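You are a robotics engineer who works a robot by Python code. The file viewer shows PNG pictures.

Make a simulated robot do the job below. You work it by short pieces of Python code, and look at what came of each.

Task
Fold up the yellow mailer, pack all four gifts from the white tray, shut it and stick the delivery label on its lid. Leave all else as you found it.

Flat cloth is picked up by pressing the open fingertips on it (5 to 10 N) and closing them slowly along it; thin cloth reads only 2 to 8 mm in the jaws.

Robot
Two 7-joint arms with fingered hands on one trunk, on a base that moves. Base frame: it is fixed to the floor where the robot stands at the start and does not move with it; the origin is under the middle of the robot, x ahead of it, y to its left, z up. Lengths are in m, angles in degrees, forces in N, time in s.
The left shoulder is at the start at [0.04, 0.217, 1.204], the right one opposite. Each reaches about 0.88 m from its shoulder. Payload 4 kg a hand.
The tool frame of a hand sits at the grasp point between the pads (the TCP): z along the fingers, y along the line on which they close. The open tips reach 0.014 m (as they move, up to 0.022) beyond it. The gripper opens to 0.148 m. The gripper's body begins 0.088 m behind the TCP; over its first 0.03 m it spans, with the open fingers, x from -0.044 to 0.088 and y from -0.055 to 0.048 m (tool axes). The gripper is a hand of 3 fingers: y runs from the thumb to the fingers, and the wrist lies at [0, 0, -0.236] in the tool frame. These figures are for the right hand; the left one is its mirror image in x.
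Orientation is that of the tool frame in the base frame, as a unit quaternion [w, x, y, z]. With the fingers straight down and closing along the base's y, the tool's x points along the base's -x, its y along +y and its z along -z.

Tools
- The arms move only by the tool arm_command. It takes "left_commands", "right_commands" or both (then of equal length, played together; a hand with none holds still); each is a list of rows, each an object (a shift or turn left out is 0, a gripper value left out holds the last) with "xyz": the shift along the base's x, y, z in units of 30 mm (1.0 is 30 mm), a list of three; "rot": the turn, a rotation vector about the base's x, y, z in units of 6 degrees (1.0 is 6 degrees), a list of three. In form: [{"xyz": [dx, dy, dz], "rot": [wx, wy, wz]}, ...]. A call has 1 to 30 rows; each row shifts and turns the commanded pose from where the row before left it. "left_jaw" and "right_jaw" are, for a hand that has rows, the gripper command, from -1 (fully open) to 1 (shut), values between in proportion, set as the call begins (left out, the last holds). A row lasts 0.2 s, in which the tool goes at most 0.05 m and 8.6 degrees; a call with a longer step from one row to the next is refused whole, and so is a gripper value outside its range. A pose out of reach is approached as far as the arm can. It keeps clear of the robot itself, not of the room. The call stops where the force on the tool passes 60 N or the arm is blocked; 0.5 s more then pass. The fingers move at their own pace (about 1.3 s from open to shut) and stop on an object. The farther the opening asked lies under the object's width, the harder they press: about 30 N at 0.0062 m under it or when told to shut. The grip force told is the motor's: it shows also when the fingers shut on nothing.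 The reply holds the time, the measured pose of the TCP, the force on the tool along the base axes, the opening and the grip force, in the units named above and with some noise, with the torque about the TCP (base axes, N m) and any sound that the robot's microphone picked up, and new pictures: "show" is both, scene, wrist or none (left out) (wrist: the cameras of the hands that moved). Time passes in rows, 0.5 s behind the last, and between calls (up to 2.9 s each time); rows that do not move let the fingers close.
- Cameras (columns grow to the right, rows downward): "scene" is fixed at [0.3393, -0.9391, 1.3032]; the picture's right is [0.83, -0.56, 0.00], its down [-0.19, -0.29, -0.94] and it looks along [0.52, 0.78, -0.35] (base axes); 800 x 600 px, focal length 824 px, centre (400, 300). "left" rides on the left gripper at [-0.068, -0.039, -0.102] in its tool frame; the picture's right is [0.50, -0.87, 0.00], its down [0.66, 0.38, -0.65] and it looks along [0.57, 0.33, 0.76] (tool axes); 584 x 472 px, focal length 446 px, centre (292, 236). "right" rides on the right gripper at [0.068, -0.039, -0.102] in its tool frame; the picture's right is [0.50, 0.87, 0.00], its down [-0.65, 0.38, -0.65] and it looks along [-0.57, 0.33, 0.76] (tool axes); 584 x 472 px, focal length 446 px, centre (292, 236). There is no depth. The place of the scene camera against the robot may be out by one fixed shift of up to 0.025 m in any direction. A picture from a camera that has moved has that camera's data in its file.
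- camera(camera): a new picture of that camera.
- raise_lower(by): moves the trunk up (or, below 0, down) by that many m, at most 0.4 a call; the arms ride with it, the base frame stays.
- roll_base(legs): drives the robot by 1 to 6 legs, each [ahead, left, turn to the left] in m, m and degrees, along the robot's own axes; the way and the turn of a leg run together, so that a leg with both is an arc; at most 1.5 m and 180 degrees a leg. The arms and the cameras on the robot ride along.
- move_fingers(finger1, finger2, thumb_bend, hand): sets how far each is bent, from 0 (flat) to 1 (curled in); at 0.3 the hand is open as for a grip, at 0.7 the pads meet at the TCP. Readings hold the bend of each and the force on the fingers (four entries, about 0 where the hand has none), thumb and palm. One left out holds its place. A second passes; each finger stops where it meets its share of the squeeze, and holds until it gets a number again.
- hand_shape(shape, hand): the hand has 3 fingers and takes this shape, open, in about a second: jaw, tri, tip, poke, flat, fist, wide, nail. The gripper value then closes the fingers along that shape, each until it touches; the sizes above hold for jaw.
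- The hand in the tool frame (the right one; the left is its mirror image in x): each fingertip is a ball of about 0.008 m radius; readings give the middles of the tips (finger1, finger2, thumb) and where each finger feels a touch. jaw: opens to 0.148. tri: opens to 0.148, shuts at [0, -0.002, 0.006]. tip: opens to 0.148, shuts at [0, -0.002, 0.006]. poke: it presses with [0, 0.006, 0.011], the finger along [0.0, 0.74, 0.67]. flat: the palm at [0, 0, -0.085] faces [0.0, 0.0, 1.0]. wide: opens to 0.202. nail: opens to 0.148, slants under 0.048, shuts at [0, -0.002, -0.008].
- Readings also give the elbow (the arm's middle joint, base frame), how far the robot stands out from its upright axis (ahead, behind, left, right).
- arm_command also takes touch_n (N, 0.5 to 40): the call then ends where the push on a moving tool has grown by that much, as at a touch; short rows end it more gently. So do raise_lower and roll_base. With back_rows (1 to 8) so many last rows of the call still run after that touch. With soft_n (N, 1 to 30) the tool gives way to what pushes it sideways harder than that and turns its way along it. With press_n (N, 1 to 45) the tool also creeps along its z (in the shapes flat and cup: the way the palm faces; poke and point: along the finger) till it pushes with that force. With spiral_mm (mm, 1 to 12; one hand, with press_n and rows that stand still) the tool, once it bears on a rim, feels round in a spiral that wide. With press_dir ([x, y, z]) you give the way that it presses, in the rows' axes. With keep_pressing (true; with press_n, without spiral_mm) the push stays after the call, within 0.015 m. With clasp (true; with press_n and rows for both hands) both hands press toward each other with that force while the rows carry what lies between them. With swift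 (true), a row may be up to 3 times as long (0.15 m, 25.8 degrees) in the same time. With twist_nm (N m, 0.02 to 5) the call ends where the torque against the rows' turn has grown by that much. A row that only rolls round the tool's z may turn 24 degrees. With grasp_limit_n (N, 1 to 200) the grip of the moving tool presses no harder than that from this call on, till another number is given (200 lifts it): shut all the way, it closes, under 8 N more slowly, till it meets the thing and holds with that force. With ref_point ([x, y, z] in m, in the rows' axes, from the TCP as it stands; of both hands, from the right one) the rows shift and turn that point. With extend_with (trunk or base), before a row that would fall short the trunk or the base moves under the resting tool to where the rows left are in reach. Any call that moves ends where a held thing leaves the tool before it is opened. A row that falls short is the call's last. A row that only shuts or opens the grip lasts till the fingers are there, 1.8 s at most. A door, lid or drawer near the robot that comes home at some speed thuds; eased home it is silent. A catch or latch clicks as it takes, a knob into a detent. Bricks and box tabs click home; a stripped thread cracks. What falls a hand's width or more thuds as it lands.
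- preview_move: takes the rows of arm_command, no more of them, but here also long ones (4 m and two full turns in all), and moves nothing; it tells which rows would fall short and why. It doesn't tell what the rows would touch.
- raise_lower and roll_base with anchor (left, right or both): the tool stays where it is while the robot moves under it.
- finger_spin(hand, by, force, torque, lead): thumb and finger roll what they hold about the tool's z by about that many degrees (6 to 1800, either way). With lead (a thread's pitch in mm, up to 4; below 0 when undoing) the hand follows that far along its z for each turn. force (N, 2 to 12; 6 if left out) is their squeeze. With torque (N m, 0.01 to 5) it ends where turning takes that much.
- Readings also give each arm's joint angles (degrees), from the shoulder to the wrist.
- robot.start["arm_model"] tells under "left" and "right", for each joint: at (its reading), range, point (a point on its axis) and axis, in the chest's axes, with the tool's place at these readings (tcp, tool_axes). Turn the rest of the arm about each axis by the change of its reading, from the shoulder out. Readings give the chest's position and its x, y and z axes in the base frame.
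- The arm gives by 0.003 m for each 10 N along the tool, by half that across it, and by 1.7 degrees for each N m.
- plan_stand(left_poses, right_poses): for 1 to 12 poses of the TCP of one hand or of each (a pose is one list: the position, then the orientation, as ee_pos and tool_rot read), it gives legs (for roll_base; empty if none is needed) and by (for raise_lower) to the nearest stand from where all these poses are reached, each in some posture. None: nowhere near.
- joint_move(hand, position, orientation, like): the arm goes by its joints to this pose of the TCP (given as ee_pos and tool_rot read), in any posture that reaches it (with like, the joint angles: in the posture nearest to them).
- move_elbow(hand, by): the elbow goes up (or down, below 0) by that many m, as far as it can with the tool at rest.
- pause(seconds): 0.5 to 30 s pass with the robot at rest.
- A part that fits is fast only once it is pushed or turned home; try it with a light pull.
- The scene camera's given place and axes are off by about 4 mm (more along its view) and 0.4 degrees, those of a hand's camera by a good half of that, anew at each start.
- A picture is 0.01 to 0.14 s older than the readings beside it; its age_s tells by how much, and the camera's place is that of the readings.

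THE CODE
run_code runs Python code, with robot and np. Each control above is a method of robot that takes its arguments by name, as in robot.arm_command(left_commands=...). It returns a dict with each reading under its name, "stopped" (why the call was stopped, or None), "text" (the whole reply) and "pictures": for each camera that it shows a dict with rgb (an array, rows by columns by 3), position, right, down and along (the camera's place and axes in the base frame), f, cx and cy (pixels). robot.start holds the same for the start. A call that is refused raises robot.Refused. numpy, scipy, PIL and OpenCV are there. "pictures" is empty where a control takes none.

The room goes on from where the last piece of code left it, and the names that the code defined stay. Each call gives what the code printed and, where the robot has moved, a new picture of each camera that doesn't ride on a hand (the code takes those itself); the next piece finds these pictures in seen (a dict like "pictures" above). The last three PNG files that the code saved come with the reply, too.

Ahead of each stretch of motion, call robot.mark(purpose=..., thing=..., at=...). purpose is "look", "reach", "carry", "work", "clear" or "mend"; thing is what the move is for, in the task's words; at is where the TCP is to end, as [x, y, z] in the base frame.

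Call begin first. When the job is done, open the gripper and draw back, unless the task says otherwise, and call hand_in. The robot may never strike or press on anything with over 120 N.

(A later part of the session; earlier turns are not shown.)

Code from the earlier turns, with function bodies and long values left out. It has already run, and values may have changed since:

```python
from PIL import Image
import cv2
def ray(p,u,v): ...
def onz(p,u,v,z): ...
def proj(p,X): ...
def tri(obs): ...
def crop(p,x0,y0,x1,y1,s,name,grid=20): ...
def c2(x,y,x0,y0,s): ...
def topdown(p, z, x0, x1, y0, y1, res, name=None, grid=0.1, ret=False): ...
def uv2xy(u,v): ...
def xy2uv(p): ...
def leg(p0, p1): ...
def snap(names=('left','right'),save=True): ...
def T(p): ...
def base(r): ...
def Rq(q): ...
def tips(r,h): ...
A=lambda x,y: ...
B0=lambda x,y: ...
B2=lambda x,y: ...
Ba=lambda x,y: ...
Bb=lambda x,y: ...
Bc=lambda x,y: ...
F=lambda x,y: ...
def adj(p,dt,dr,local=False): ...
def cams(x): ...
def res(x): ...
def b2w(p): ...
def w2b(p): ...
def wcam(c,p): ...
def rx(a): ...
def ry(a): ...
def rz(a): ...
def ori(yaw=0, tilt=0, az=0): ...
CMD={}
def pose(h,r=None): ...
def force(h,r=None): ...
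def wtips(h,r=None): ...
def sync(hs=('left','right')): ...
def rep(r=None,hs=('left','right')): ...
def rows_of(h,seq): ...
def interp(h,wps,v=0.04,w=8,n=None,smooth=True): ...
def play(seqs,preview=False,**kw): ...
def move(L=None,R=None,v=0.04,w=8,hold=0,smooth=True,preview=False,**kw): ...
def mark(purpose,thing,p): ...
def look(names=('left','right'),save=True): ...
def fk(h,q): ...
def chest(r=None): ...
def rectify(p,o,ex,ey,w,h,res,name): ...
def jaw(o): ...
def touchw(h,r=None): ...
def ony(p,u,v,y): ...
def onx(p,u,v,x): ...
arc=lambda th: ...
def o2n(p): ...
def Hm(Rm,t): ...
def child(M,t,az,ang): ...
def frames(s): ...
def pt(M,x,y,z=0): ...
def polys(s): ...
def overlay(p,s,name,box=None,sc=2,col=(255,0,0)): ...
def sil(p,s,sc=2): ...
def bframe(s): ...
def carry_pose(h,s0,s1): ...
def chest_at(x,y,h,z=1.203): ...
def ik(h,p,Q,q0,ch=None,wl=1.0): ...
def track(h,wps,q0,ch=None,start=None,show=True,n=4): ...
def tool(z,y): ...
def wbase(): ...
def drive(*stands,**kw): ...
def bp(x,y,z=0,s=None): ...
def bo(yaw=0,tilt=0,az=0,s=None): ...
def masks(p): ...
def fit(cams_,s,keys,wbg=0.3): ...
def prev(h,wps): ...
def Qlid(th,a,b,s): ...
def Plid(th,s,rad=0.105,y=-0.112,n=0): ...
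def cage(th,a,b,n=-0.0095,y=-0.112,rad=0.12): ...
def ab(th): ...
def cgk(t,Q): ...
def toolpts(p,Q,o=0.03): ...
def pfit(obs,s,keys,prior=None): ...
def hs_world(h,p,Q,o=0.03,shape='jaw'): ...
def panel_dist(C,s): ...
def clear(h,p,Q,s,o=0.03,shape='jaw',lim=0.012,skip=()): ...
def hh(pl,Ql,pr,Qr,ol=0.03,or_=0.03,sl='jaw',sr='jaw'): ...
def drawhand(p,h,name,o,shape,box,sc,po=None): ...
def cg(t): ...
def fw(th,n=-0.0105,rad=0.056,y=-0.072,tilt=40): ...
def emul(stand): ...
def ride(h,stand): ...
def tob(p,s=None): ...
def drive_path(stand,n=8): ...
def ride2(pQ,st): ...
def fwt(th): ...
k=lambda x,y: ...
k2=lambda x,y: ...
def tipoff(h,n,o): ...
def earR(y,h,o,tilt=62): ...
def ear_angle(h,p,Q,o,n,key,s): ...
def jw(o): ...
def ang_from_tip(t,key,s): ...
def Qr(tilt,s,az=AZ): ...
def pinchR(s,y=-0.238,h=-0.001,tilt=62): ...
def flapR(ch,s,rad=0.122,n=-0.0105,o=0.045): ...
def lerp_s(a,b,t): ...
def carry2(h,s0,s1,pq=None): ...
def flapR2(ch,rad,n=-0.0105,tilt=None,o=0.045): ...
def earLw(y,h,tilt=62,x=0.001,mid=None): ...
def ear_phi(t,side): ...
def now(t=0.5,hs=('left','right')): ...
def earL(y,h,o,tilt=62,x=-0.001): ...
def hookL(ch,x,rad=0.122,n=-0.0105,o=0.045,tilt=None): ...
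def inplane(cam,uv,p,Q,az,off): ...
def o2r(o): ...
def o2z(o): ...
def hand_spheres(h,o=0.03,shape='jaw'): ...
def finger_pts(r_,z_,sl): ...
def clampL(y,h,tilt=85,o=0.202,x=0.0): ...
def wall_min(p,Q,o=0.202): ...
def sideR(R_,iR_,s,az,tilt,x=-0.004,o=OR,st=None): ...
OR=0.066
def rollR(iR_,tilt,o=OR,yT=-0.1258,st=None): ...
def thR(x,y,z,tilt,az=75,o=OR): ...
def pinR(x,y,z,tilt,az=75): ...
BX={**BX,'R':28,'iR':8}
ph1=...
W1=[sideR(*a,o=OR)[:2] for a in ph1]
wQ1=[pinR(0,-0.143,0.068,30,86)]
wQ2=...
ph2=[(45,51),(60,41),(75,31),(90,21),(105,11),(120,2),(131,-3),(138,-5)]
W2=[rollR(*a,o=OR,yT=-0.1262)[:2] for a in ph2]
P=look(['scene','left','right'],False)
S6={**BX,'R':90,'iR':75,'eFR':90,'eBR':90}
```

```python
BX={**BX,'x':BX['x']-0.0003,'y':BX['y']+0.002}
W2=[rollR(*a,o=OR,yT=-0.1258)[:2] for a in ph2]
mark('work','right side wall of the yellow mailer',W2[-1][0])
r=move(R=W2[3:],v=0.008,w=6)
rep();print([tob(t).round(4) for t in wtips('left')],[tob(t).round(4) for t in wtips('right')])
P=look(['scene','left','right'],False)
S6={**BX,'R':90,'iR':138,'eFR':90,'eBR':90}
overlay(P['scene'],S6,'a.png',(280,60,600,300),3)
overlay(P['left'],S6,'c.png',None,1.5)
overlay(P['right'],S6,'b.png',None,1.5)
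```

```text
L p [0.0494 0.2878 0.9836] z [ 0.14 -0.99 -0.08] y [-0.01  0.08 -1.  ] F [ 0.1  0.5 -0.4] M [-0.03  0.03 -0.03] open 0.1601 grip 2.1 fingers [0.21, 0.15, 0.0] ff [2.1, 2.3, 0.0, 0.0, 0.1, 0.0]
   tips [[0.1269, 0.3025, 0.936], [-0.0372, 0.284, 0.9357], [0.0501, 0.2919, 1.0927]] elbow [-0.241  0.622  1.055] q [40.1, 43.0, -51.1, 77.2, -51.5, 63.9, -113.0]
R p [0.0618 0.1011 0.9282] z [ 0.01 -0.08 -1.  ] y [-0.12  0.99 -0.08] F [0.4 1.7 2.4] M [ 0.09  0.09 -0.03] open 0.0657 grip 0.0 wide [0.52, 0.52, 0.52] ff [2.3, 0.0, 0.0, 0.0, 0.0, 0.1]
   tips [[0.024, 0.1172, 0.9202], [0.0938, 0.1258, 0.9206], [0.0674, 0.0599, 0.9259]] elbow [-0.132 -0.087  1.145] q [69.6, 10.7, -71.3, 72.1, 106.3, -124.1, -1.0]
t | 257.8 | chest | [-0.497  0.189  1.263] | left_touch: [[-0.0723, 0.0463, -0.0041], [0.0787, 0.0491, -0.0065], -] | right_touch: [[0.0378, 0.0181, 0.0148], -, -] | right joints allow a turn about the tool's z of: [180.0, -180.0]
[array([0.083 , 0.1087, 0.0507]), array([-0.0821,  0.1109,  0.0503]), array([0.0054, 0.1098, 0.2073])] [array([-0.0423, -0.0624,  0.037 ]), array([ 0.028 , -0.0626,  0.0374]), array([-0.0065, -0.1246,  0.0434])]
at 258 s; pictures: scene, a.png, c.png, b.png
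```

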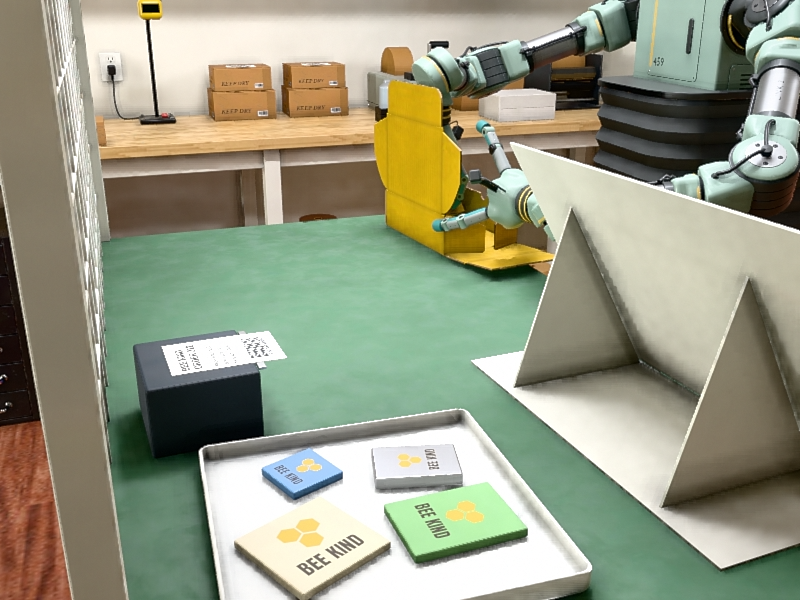

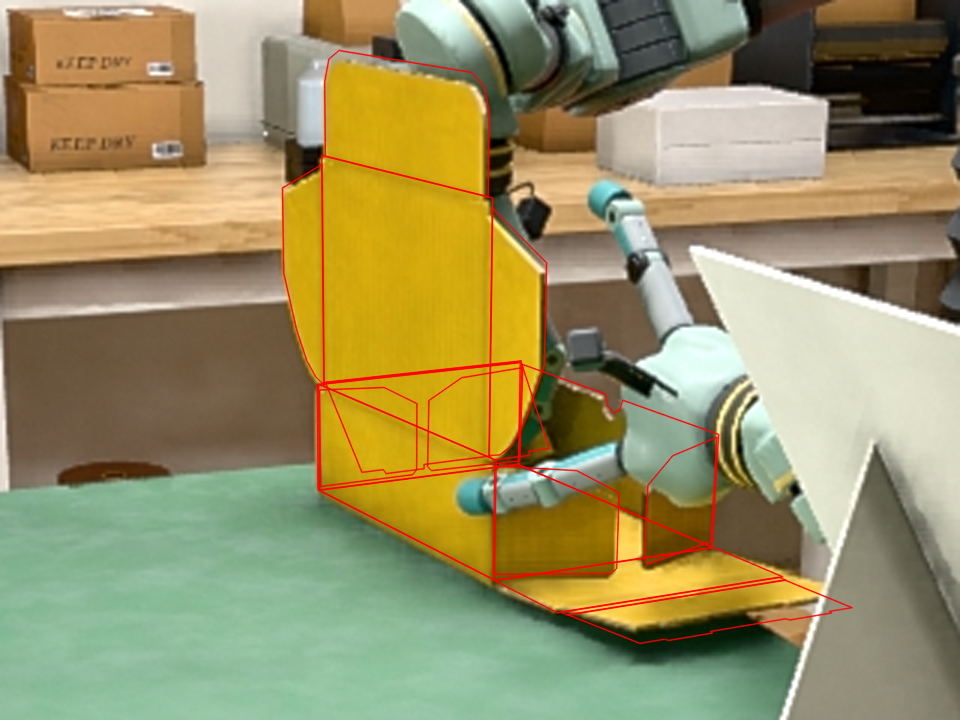

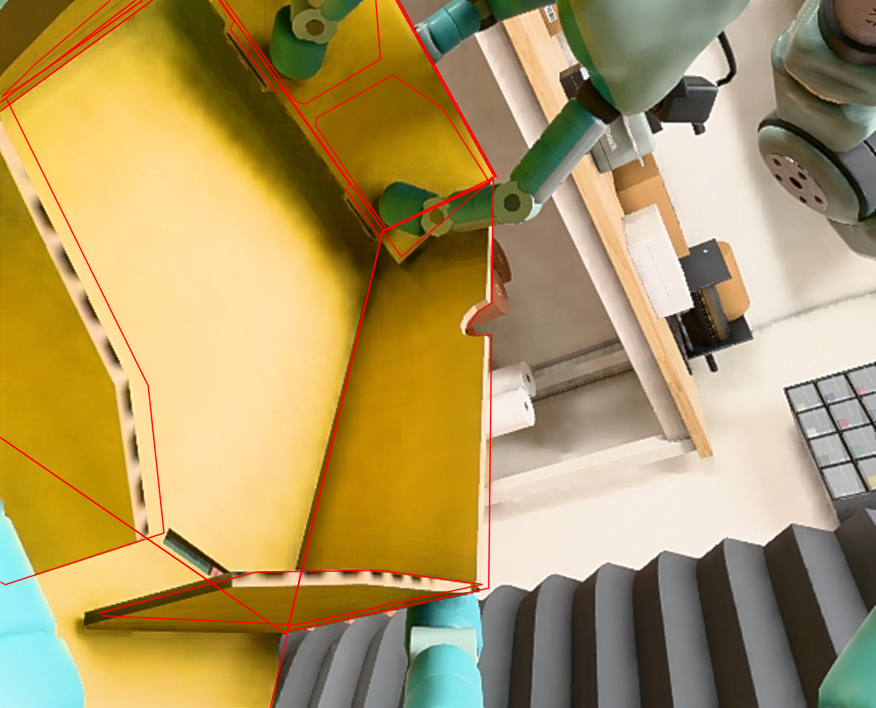

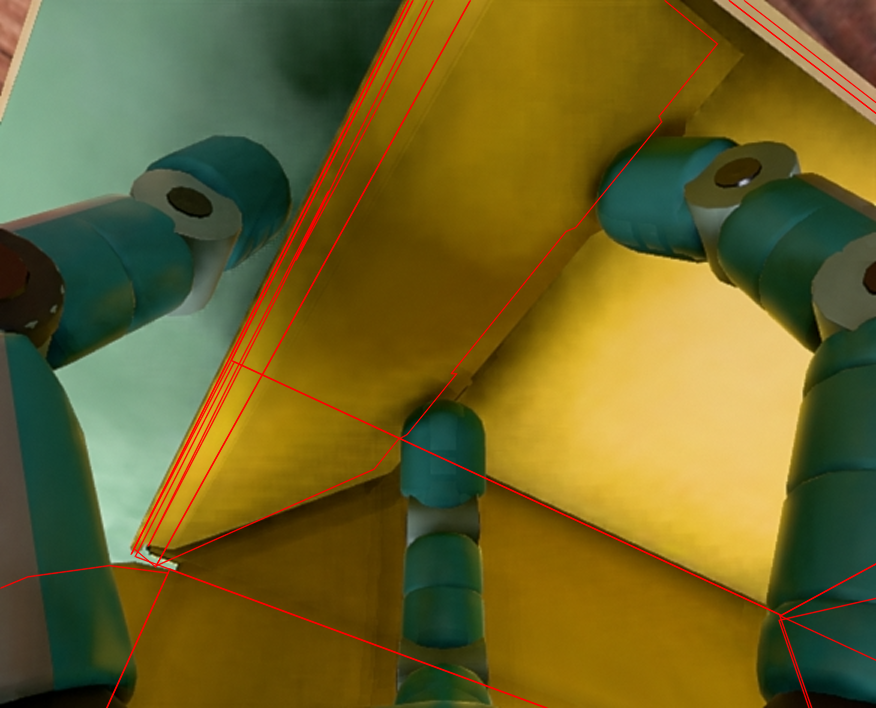

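```python
Qv=bo(0,0,90);pv=bp(-0.002,-0.1072,0.039)
mark('work','right side wall of the yellow mailer',pv)
r=move(R=[(pv,Qv)],v=0.0045,w=6,hold=3,right_jaw=1.0,grasp_limit_n=15)
rep();print([tob(t).round(4) for t in wtips('left')],[tob(t).round(4) for t in wtips('right')])
P=look(['scene','left','right'],False)
S6={**BX,'R':90,'iR':180,'eFR':90,'eBR':90}
overlay(P['scene'],S6,'a.png',(280,60,600,300),3)
Image.fromarray(cv2.resize(P['left']['rgb'],None,fx=1.7,fy=1.7,interpolation=cv2.INTER_CUBIC)).save('c.png')
overlay(P['right'],S6,'b.png',None,1.5)
```

```text
L p [0.0495 0.2881 0.9835] z [ 0.14 -0.99 -0.08] y [-0.01  0.08 -1.  ] F [-1.   0.6 -0.1] M [ 0.   -0.02 -0.03] open 0.1573 grip 0.0 fingers [0.25, 0.21, 0.0] ff [0.0, 0.5, 0.0, 0.1, 0.1, 0.1]
   tips [[0.1242, 0.3001, 0.9384], [-0.03, 0.2793, 0.9378], [0.0499, 0.2919, 1.0926]] elbow [-0.242  0.624  1.06 ] q [40.0, 43.0, -51.0, 77.2, -51.5, 63.9, -113.1]
R p [0.0659 0.0873 0.9239] z [ 0.01 -0.02 -1.  ] y [-0.13  0.99 -0.02] F [ 0.2 -0.3  0.8] M [ 0.05 -0.03  0.  ] open 0.0484 grip 0.1 wide [0.59, 0.6, 0.53] ff [0.9, 1.6, 0.2, 0.1, 2.4, 0.0]
   tips [[0.041, 0.0988, 0.9174], [0.0867, 0.1045, 0.9163], [0.0713, 0.046, 0.9174]] elbow [-0.137 -0.104  1.137] q [68.2, 13.0, -69.0, 72.3, 105.4, -121.7, -5.0]
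t | 259.4 | chest | [-0.496  0.188  1.263] | left_touch: [-, [0.0745, 0.0452, 0.0061], -] | right_touch: [[0.0251, 0.0102, 0.0161], [-0.024, 0.0086, 0.016], [0.0005, -0.035, 0.0074]] | right joints allow a turn about the tool's z of: [210.0, -170.0] | stopped in row 6 (left hand): the held thing left the tool; the commanded pose is now the measured one
[array([0.08  , 0.1066, 0.0531]), array([-0.0756,  0.1054,  0.0524]), array([0.0053, 0.1098, 0.2072])] [array([-0.0278, -0.0828,  0.0344]), array([ 0.0183, -0.0829,  0.0334]), array([-0.0043, -0.139 ,  0.0351])]
at 259 s; pictures: scene, a.png, c.png, b.png
```

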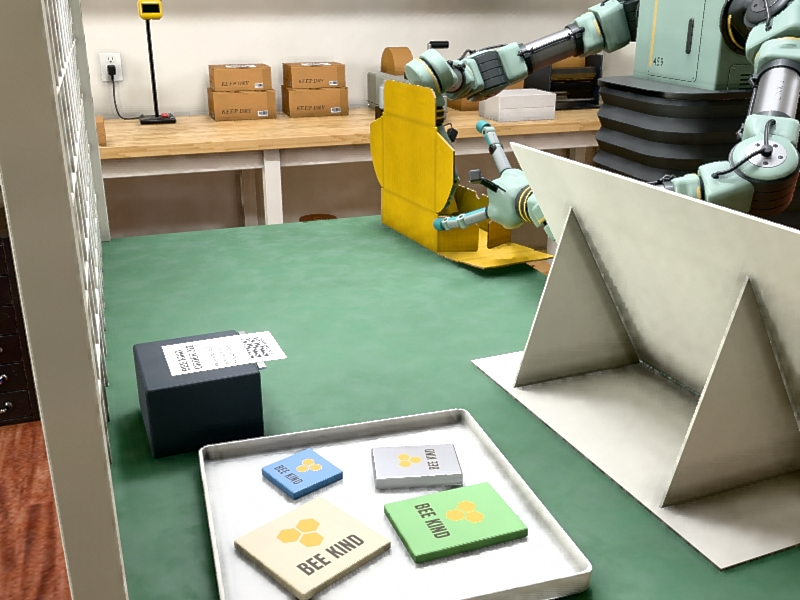

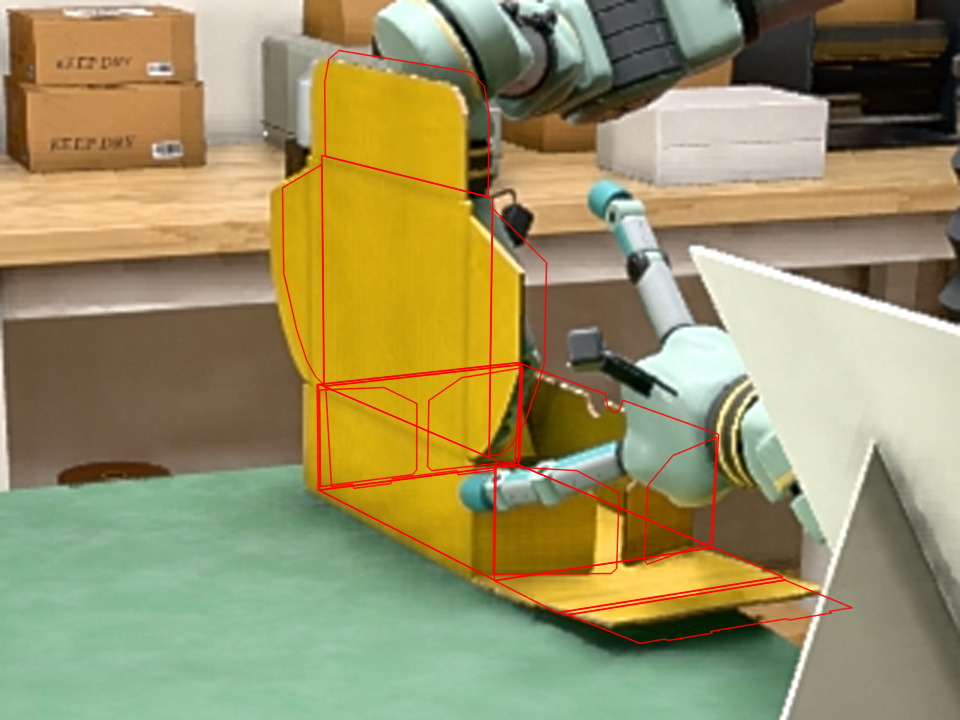

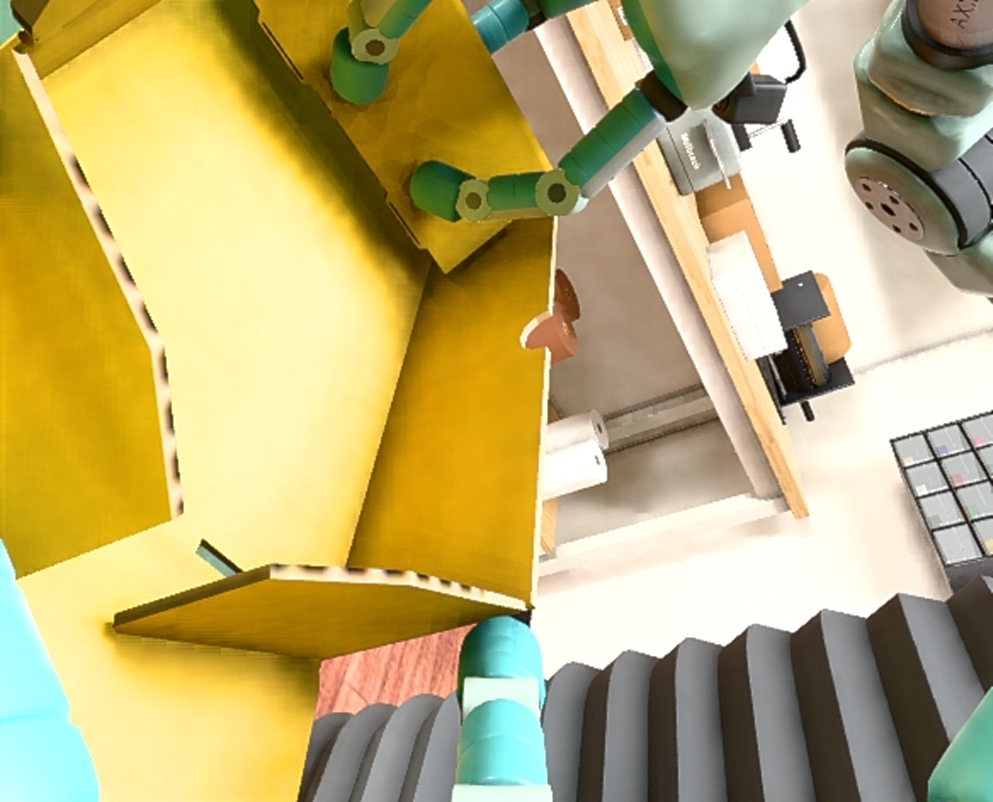

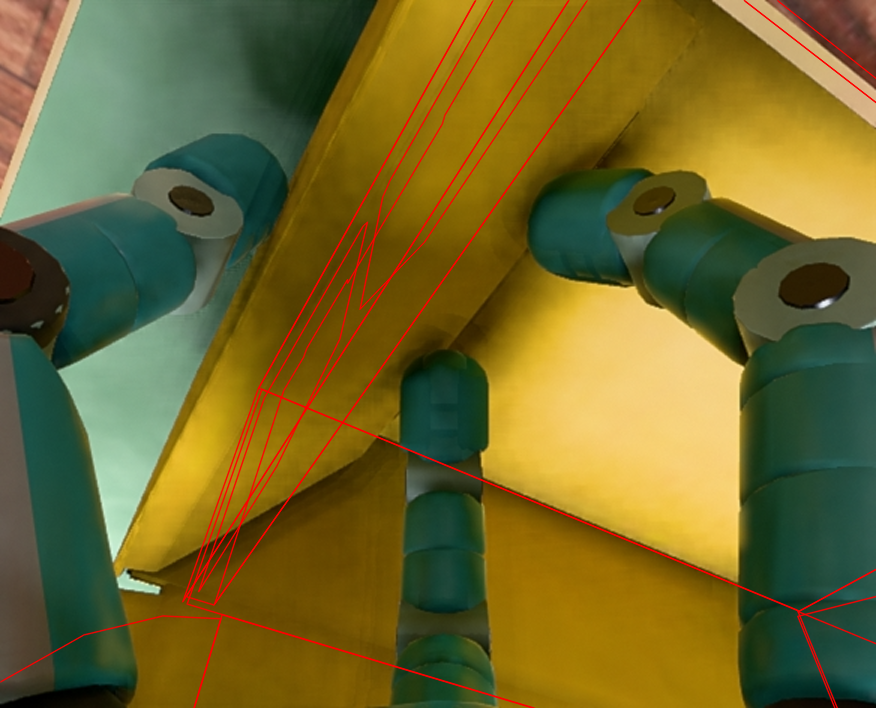

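```python
sync()
pl,Ql=CMD['left'];pl2=pl+bframe(BX)[:3,:3]@[0,0.032,0]
pr,Qr_=CMD['right']
mark('work','right side wall of the yellow mailer',pr)
sl=interp('left',[(pl2,Ql)],0.012)
r=play({'left':sl+[sl[-1]]*9,'right':[(pr,Qv)]},right_jaw=1.0)
rep();print([tob(t).round(4) for t in wtips('right')])
P=look(['scene','left','right'],False)
crop(P['scene'],330,60,590,290,3.5,'a.png')
Image.fromarray(cv2.resize(P['left']['rgb'],None,fx=1.7,fy=1.7,interpolation=cv2.INTER_CUBIC)).save('c.png')
Image.fromarray(cv2.resize(P['right']['rgb'],None,fx=1.5,fy=1.5,interpolation=cv2.INTER_CUBIC)).save('b.png')
```

```text
L p [0.0451 0.3201 0.9841] z [ 0.14 -0.99 -0.08] y [-0.01  0.08 -1.  ] F [-0.5  0.3 -0.5] M [ 0.   -0.01 -0.02] open 0.1573 grip 0.1 fingers [0.25, 0.22, 0.0] ff [0.0, 0.0, 0.0, 0.0, 0.0, 0.0]
   tips [[0.1197, 0.332, 0.939], [-0.0334, 0.3109, 0.9379], [0.0455, 0.3239, 1.0932]] elbow [-0.251  0.638  1.068] q [38.9, 45.9, -49.8, 76.4, -50.8, 68.0, -116.0]
R p [0.0656 0.0888 0.9251] z [-0.    0.02 -1.  ] y [-0.13  0.99  0.02] F [0.3 0.6 2. ] M [0.16 0.02 0.02] open 0.0236 grip 14.7 wide [0.71, 0.71, 0.55] ff [0.0, 0.1, 0.0, 0.1, 10.7, 0.1]
   tips [[0.0613, 0.0874, 0.9185], [0.0706, 0.0887, 0.9188], [0.0704, 0.0548, 0.9195]] elbow [-0.141 -0.11   1.136] q [67.6, 13.8, -67.5, 72.6, 105.9, -120.5, -6.8]
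t | 263.1 | chest | [-0.497  0.189  1.263] | left_mean force: [0.03, -0.03, 0.0] | right_mean force: [-0.11, -0.07, 0.78] | right_touch: [-, -, [0.0, -0.0286, 0.0045]] | left joints allow a turn about the tool's z of: [60.0, -340.0] | right joints allow a turn about the tool's z of: [190.0, -170.0]
[array([-0.0091, -0.0967,  0.0357]), array([ 0.0003, -0.0966,  0.036 ]), array([-0.0041, -0.1302,  0.0372])]
at 263 s; pictures: scene, a.png, c.png, b.png
```

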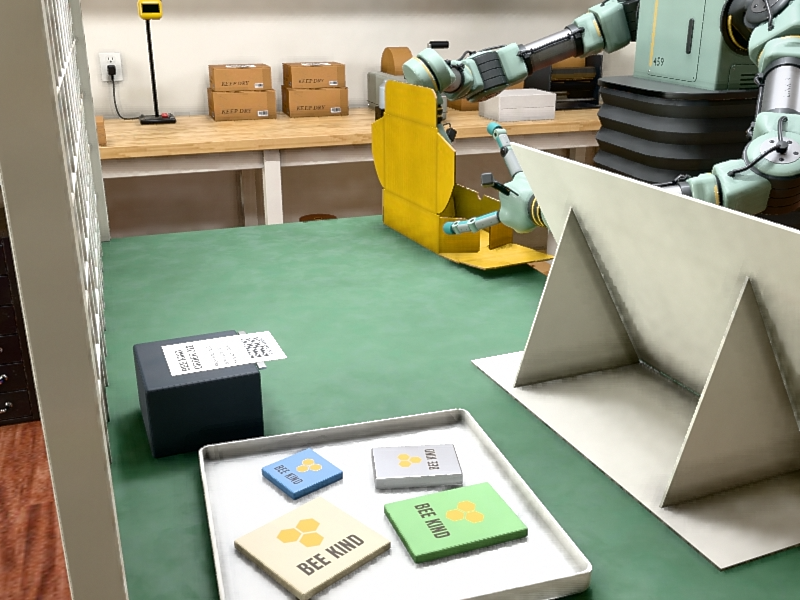

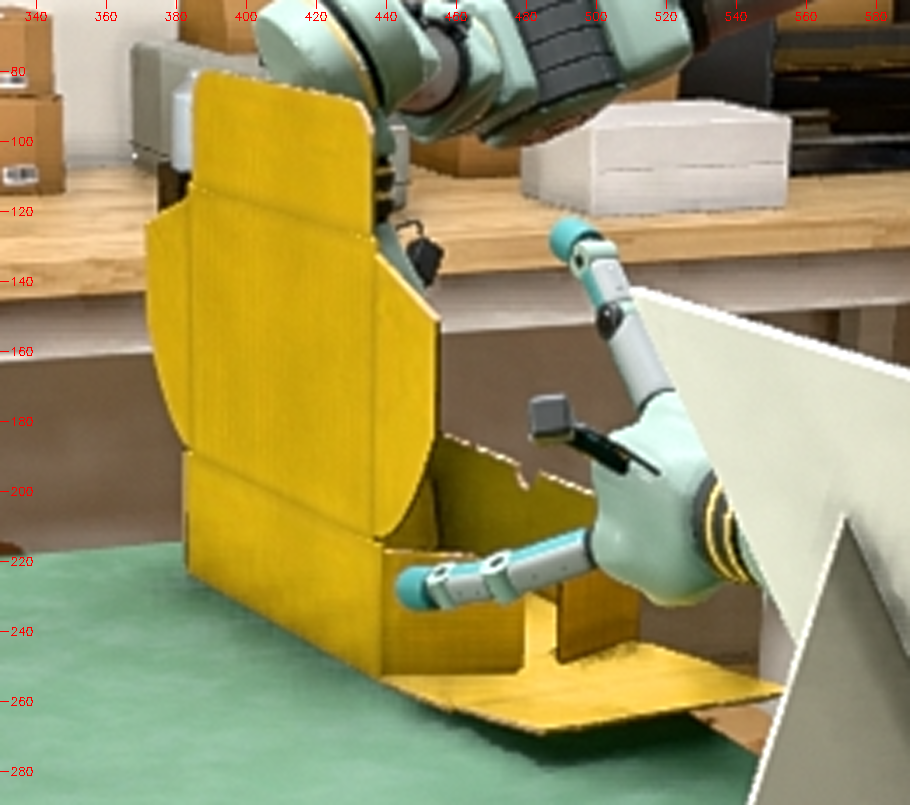

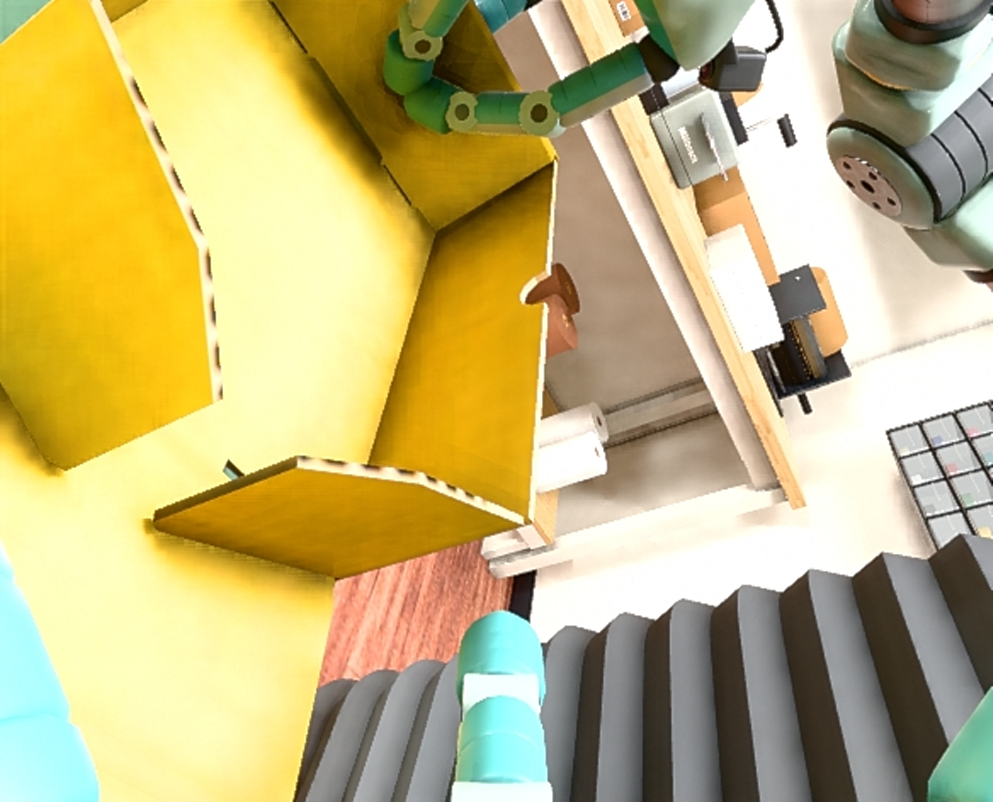

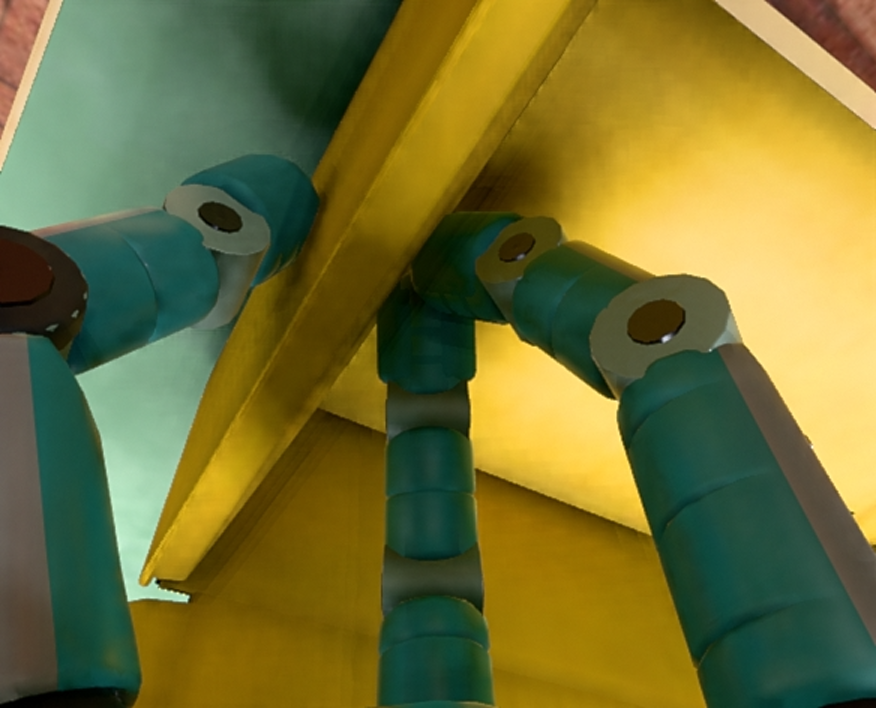

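```python
print(r['text'])
crop(P['left'],140,0,340,150,5,'a.png')
crop(P['right'],80,0,420,420,2.5,'b.png')
```

```text
clock: 263.1
left_ee_pos: [1.2025, 0.1057, 0.9841]
left_tool_rot: [-0.676, 0.735, -0.04, 0.037]
left_ft_force: [0.4, -0.4, -0.5]
left_mean force: [0.03, -0.03, 0.0]
left_wrist_torque: [0.0, 0.01, -0.02]
left_opening: 0.1573
left_grasp_force: 0.1
left_shape: fingers
left_bend: [0.25, 0.22, 0.0]
left_finger forces: [0.0, 0.0, 0.0, 0.0, 0.0, 0.0]
left_fingertips: [[-0.0756, 0.045, 0.0022], [0.079, 0.0462, 0.0022], [-0.0009, -0.1084, -0.0128]]
left_joint angles: [38.9, 45.9, -49.8, 76.4, -50.8, 68.0, -116.0]
left_elbow: [1.412, -0.2753, 1.0678]
right_ee_pos: [1.2391, 0.335, 0.9251]
right_tool_rot: [0.011, 0.998, -0.059, -0.001]
right_ft_force: [-0.4, -0.5, 2.0]
right_mean force: [-0.11, -0.07, 0.78]
right_wrist_torque: [-0.16, 0.02, 0.02]
right_opening: 0.0236
right_grasp_force: 14.7
right_shape: wide
right_bend: [0.71, 0.71, 0.55]
right_finger forces: [0.0, 0.1, 0.0, 0.1, 10.7, 0.1]
right_fingertips: [[0.0045, -0.001, 0.0066], [-0.0049, -0.0009, 0.0063], [-0.0004, -0.0345, 0.0048]]
right_touch: [-, -, [0.0, -0.0286, 0.0045]]
right_joint angles: [67.6, 13.8, -67.5, 72.6, 105.9, -120.5, -6.8]
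right_elbow: [1.4877, 0.4769, 1.1361]
left joints allow a turn about the tool's z of: [60.0, -340.0]
right joints allow a turn about the tool's z of: [190.0, -170.0]
trunk travel left (down, up): [-0.433, 0.073]
robot x, y, heading: [1.762, 0.0994, 162.6]
stands out: [0.629, 0.276, 0.541, 0.354]
chest position: [1.7601, 0.1007, 1.2629]
chest axes: [[-0.9546, 0.2978, -0.0046], [-0.2978, -0.9546, -0.0013], [-0.0047, 0.0001, 1.0]]
stops so far: 1
at 263 s; pictures: a.png, b.png
```

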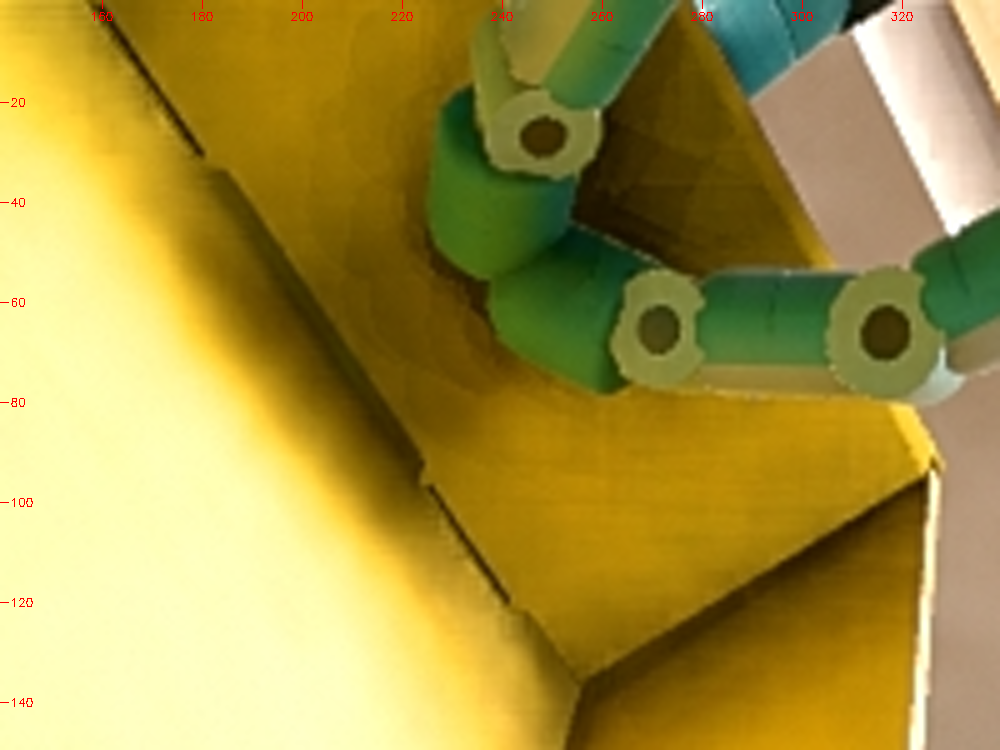

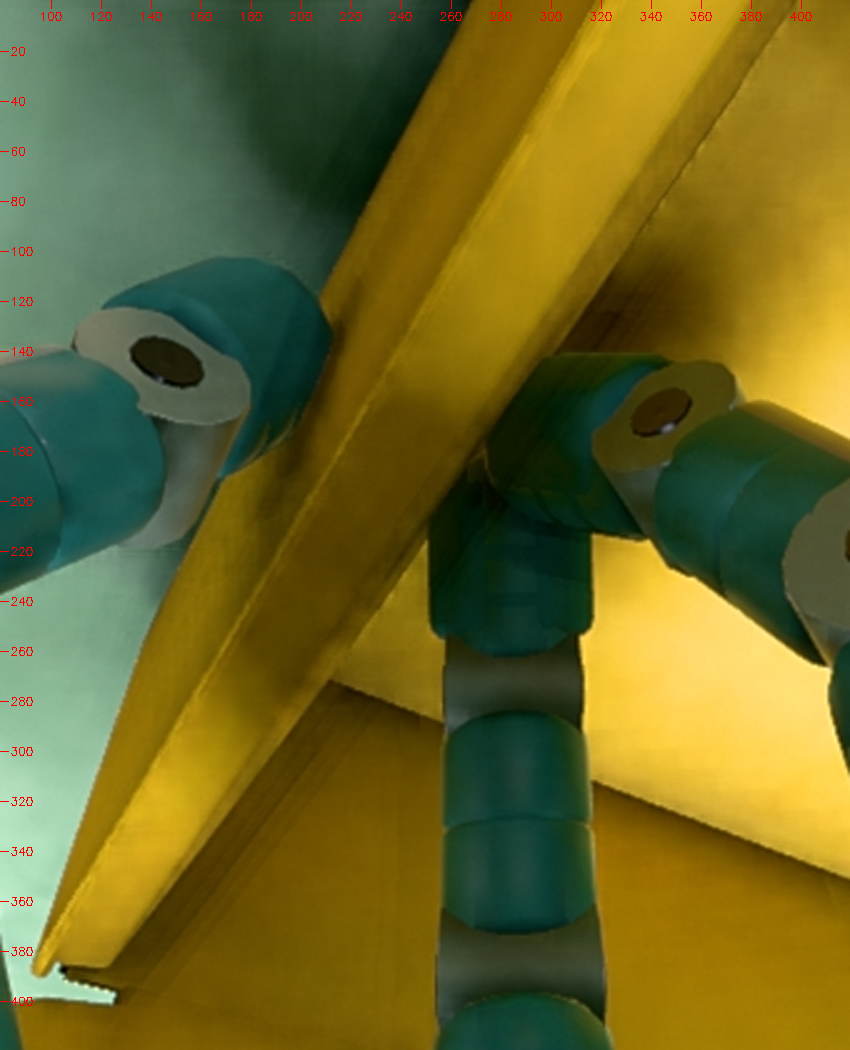

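```python
mark('work','right side wall of the yellow mailer',pr)
r=play({'right':[(pr,Qv)]*6},right_jaw=1.0,grasp_limit_n=30)
rep(hs=('right',));print([tob(t).round(4) for t in wtips('right')])
P=look(['scene','left','right'],False)
crop(P['left'],140,0,340,150,5,'a.png')
crop(P['right'],80,0,420,420,2,'b.png')
```

```text
R p [0.0644 0.0873 0.9257] z [-0.    0.02 -1.  ] y [-0.13  0.99  0.02] F [ 0.4 -0.9  3.2] M [0.3  0.03 0.01] open 0.0232 grip 29.7 wide [0.72, 0.72, 0.55] ff [0.0, 0.0, 0.0, 0.0, 25.1, 0.1]
   tips [[0.0593, 0.0858, 0.9212], [0.0684, 0.0862, 0.9196], [0.0684, 0.0542, 0.9203]] elbow [-0.141 -0.114  1.135] q [67.5, 14.0, -67.3, 72.7, 105.9, -120.3, -6.9]
t | 264.4 | chest | [-0.497  0.188  1.263] | left_mean force: [0.28, 0.02, -0.27] | right_mean force: [-0.76, 0.29, 2.6] | right_touch: [-, -, [-0.0002, -0.0289, 0.0053]] | right joints allow a turn about the tool's z of: [190.0, -170.0]
[array([-0.0112, -0.098 ,  0.0384]), array([-0.0021, -0.0988,  0.0368]), array([-0.0062, -0.1305,  0.0379])]
at 264 s; pictures: scene, a.png, b.png
```

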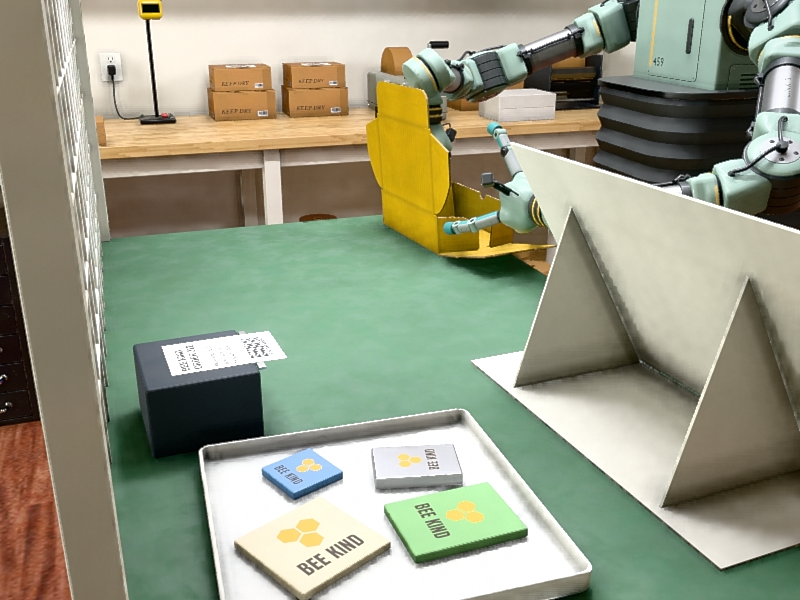

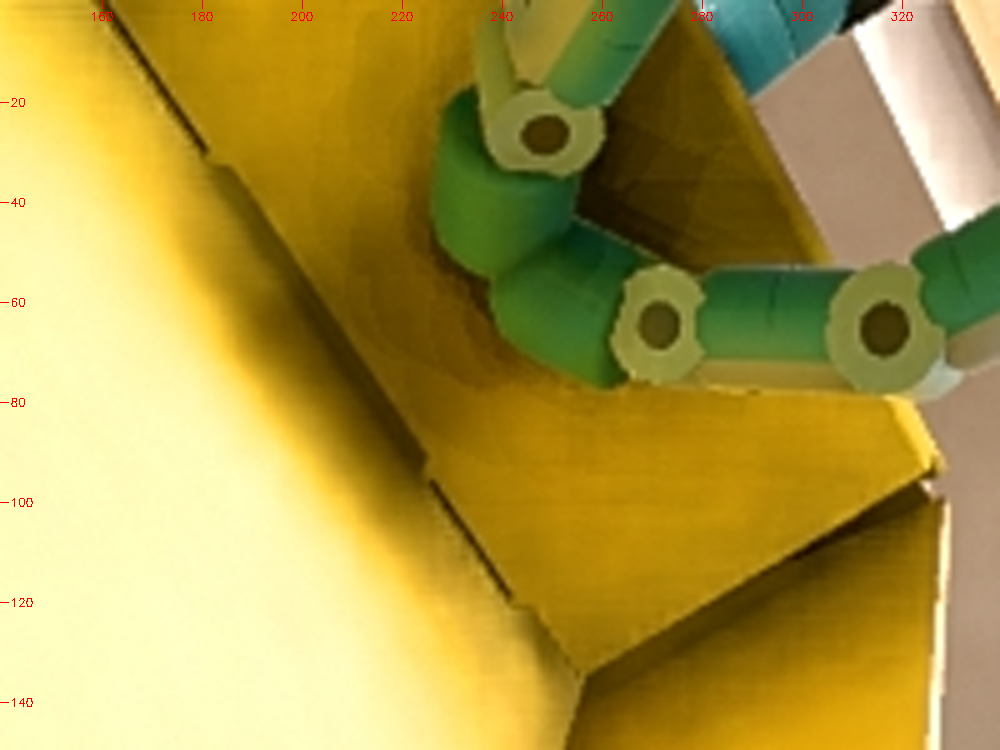

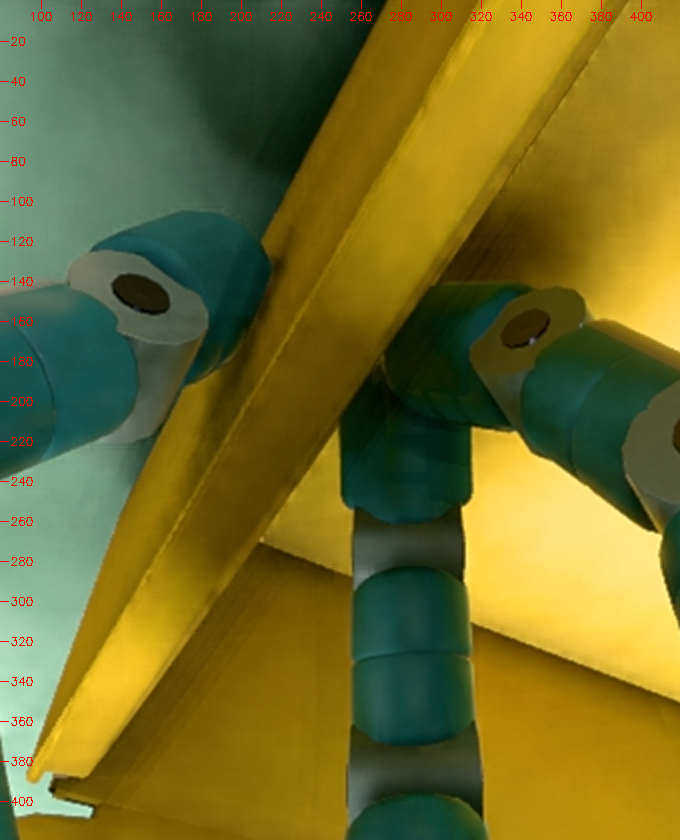

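```python
Image.fromarray(cv2.resize(P['left']['rgb'],None,fx=1.8,fy=1.8,interpolation=cv2.INTER_CUBIC)).save('a.png')
crop(P['scene'],350,160,570,280,4.5,'c.png',10)
crop(P['right'],0,0,584,472,1.8,'b.png')
```

```text
at 264 s; pictures: a.png, c.png, b.png
```

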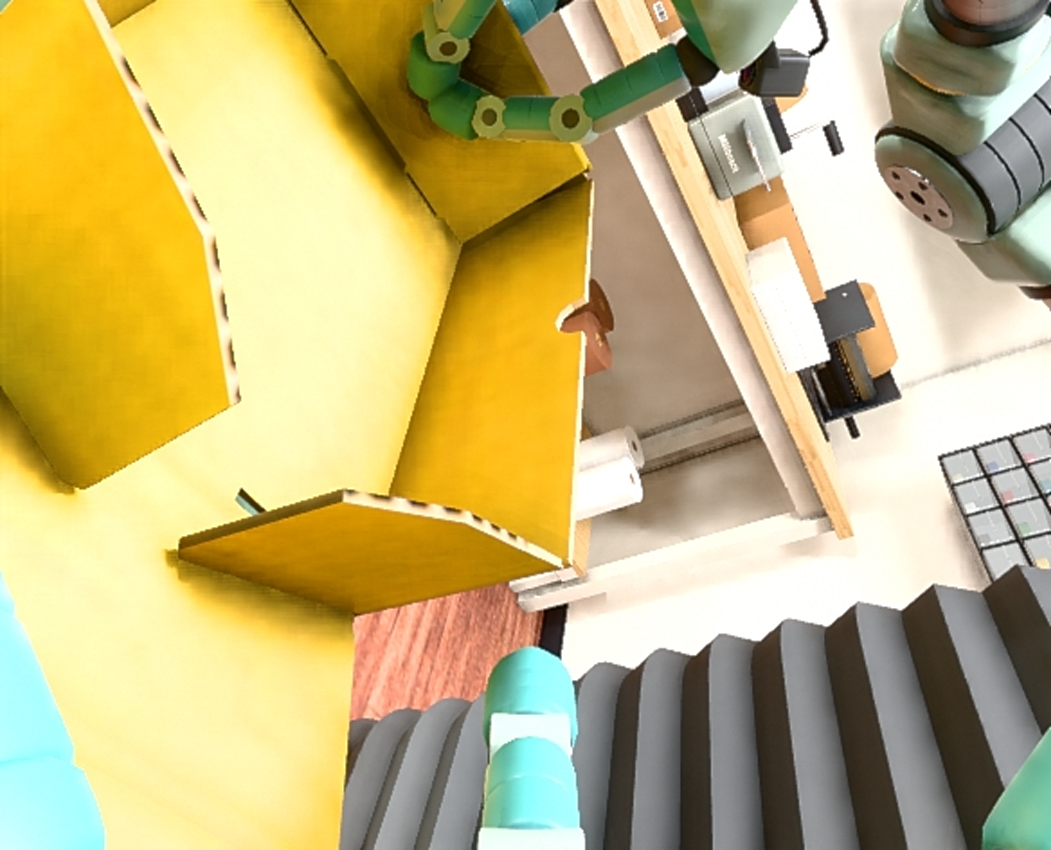

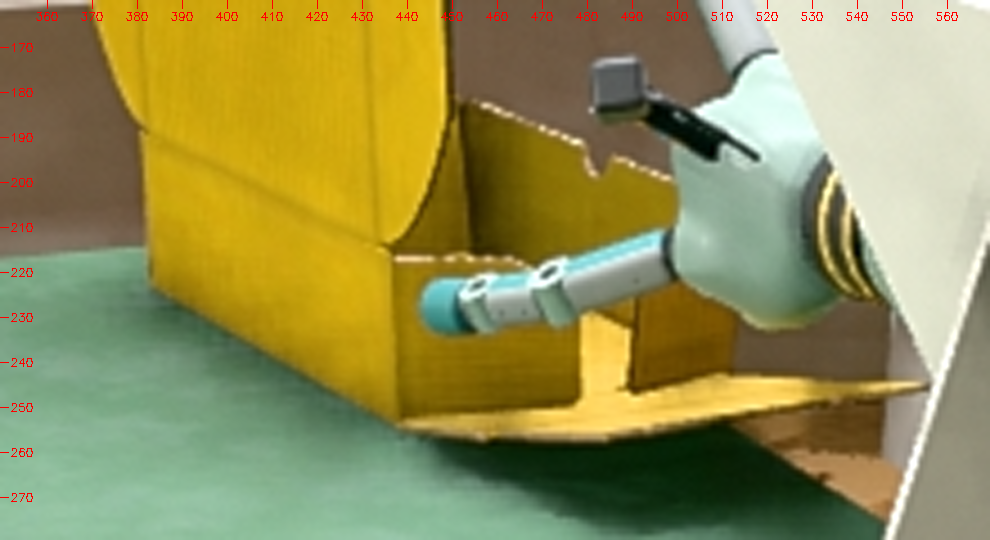

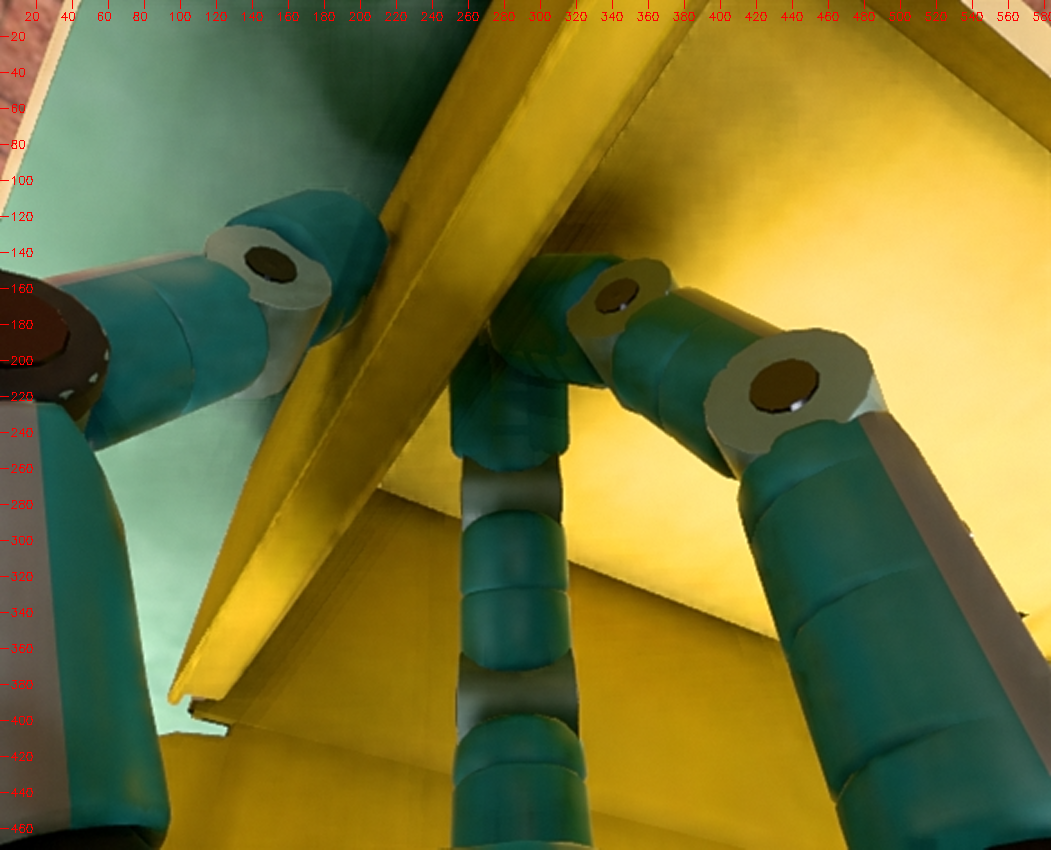

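```python
c=P['left'];sc_=P['scene'];rc=P['right']
obs=[(c,'F',0.068,0.114,(328.5,100)),(c,'F',0.068,-0.114,(317,314)),(c,'base',-0.0745,0.115,(197,340.5)),(c,'eFL',0.07,0.05,(191,272.5)),(c,'eBL',0.07,-0.05,(132,222)),
(sc_,'base',0.075,-0.115,(383,223)),(sc_,'base',0.075,0.115,(438,253)),(sc_,'B',0.0695,0.114,(436.5,214)),(sc_,'B',0.0695,-0.114,(380.5,189)),
(rc,'B',0.0695,-0.114,(106,399)),(rc,'R',0.069,0.0745,(98,389)),
(c,'iR',0.066,-0.068,(255.5,134)),(c,'iR',0.069,-0.025,(225,95.5)),(c,'iR',0.069,0.025,(181,32)),(rc,'iR',0.066,0.068,(211,271)),(c,'iR',0,-0.0715,(325,93))]
s_=pfit(obs,{**BX,'R':90,'iR':170,'y':0.175,'roll':0,'z':0.882,'F':85,'B':85},['x','y','z','yaw','roll','F','B','eFL','eBL','R','iR']);print(s_)
overlay(P['left'],s_,'c.png',None,1.6)
overlay(P['right'],s_,'b.png',None,1.6)
print([tob(t,s_).round(4) for t in wtips('right')])
for cam_,uv in((c,(225,95.5)),(c,(181,32)),(c,(241,119))): print(tob(onz(cam_,*uv,bp(0,-0.1,0,s_)[2]) if True else 0,s_).round(4))
```

```text
res [-2.4 -0.2  1.   0.3 -1.2  7.1 -0.1 -0.   0.1  0.2 -0.1  0.4  1.   0.2  0.1 -0.3 -0.1 -0.5 -5.6 -0.1  0.1  0.1  0.3  1.1 -2.4 -2.1  1.1  2.5 -1.2
  3.5 -0.3  0.6]
{'x': 0.0624, 'y': 0.1789, 'yaw': 6.2305, 'B': 85.1704, 'F': 86.3645, 'lid': 0, 'eFR': 85, 'eBR': 85, 'R': 88.8902, 'iR': 161.5911, 'eFL': 67.4946, 'eBL': 63.7676, 'L': 0, 'iL': 2, 'z': 0.8819, 'roll': 0.9434, 'pitch': 0}
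[array([-0.0132, -0.0915,  0.0408]), array([-0.004 , -0.0922,  0.0392]), array([-0.0076, -0.1239,  0.0404])]
[-0.0309 -0.1005  0.    ]
[ 0.0254 -0.0999 -0.    ]
[-0.0542 -0.1002  0.    ]
at 264 s; pictures: c.png, b.png
```

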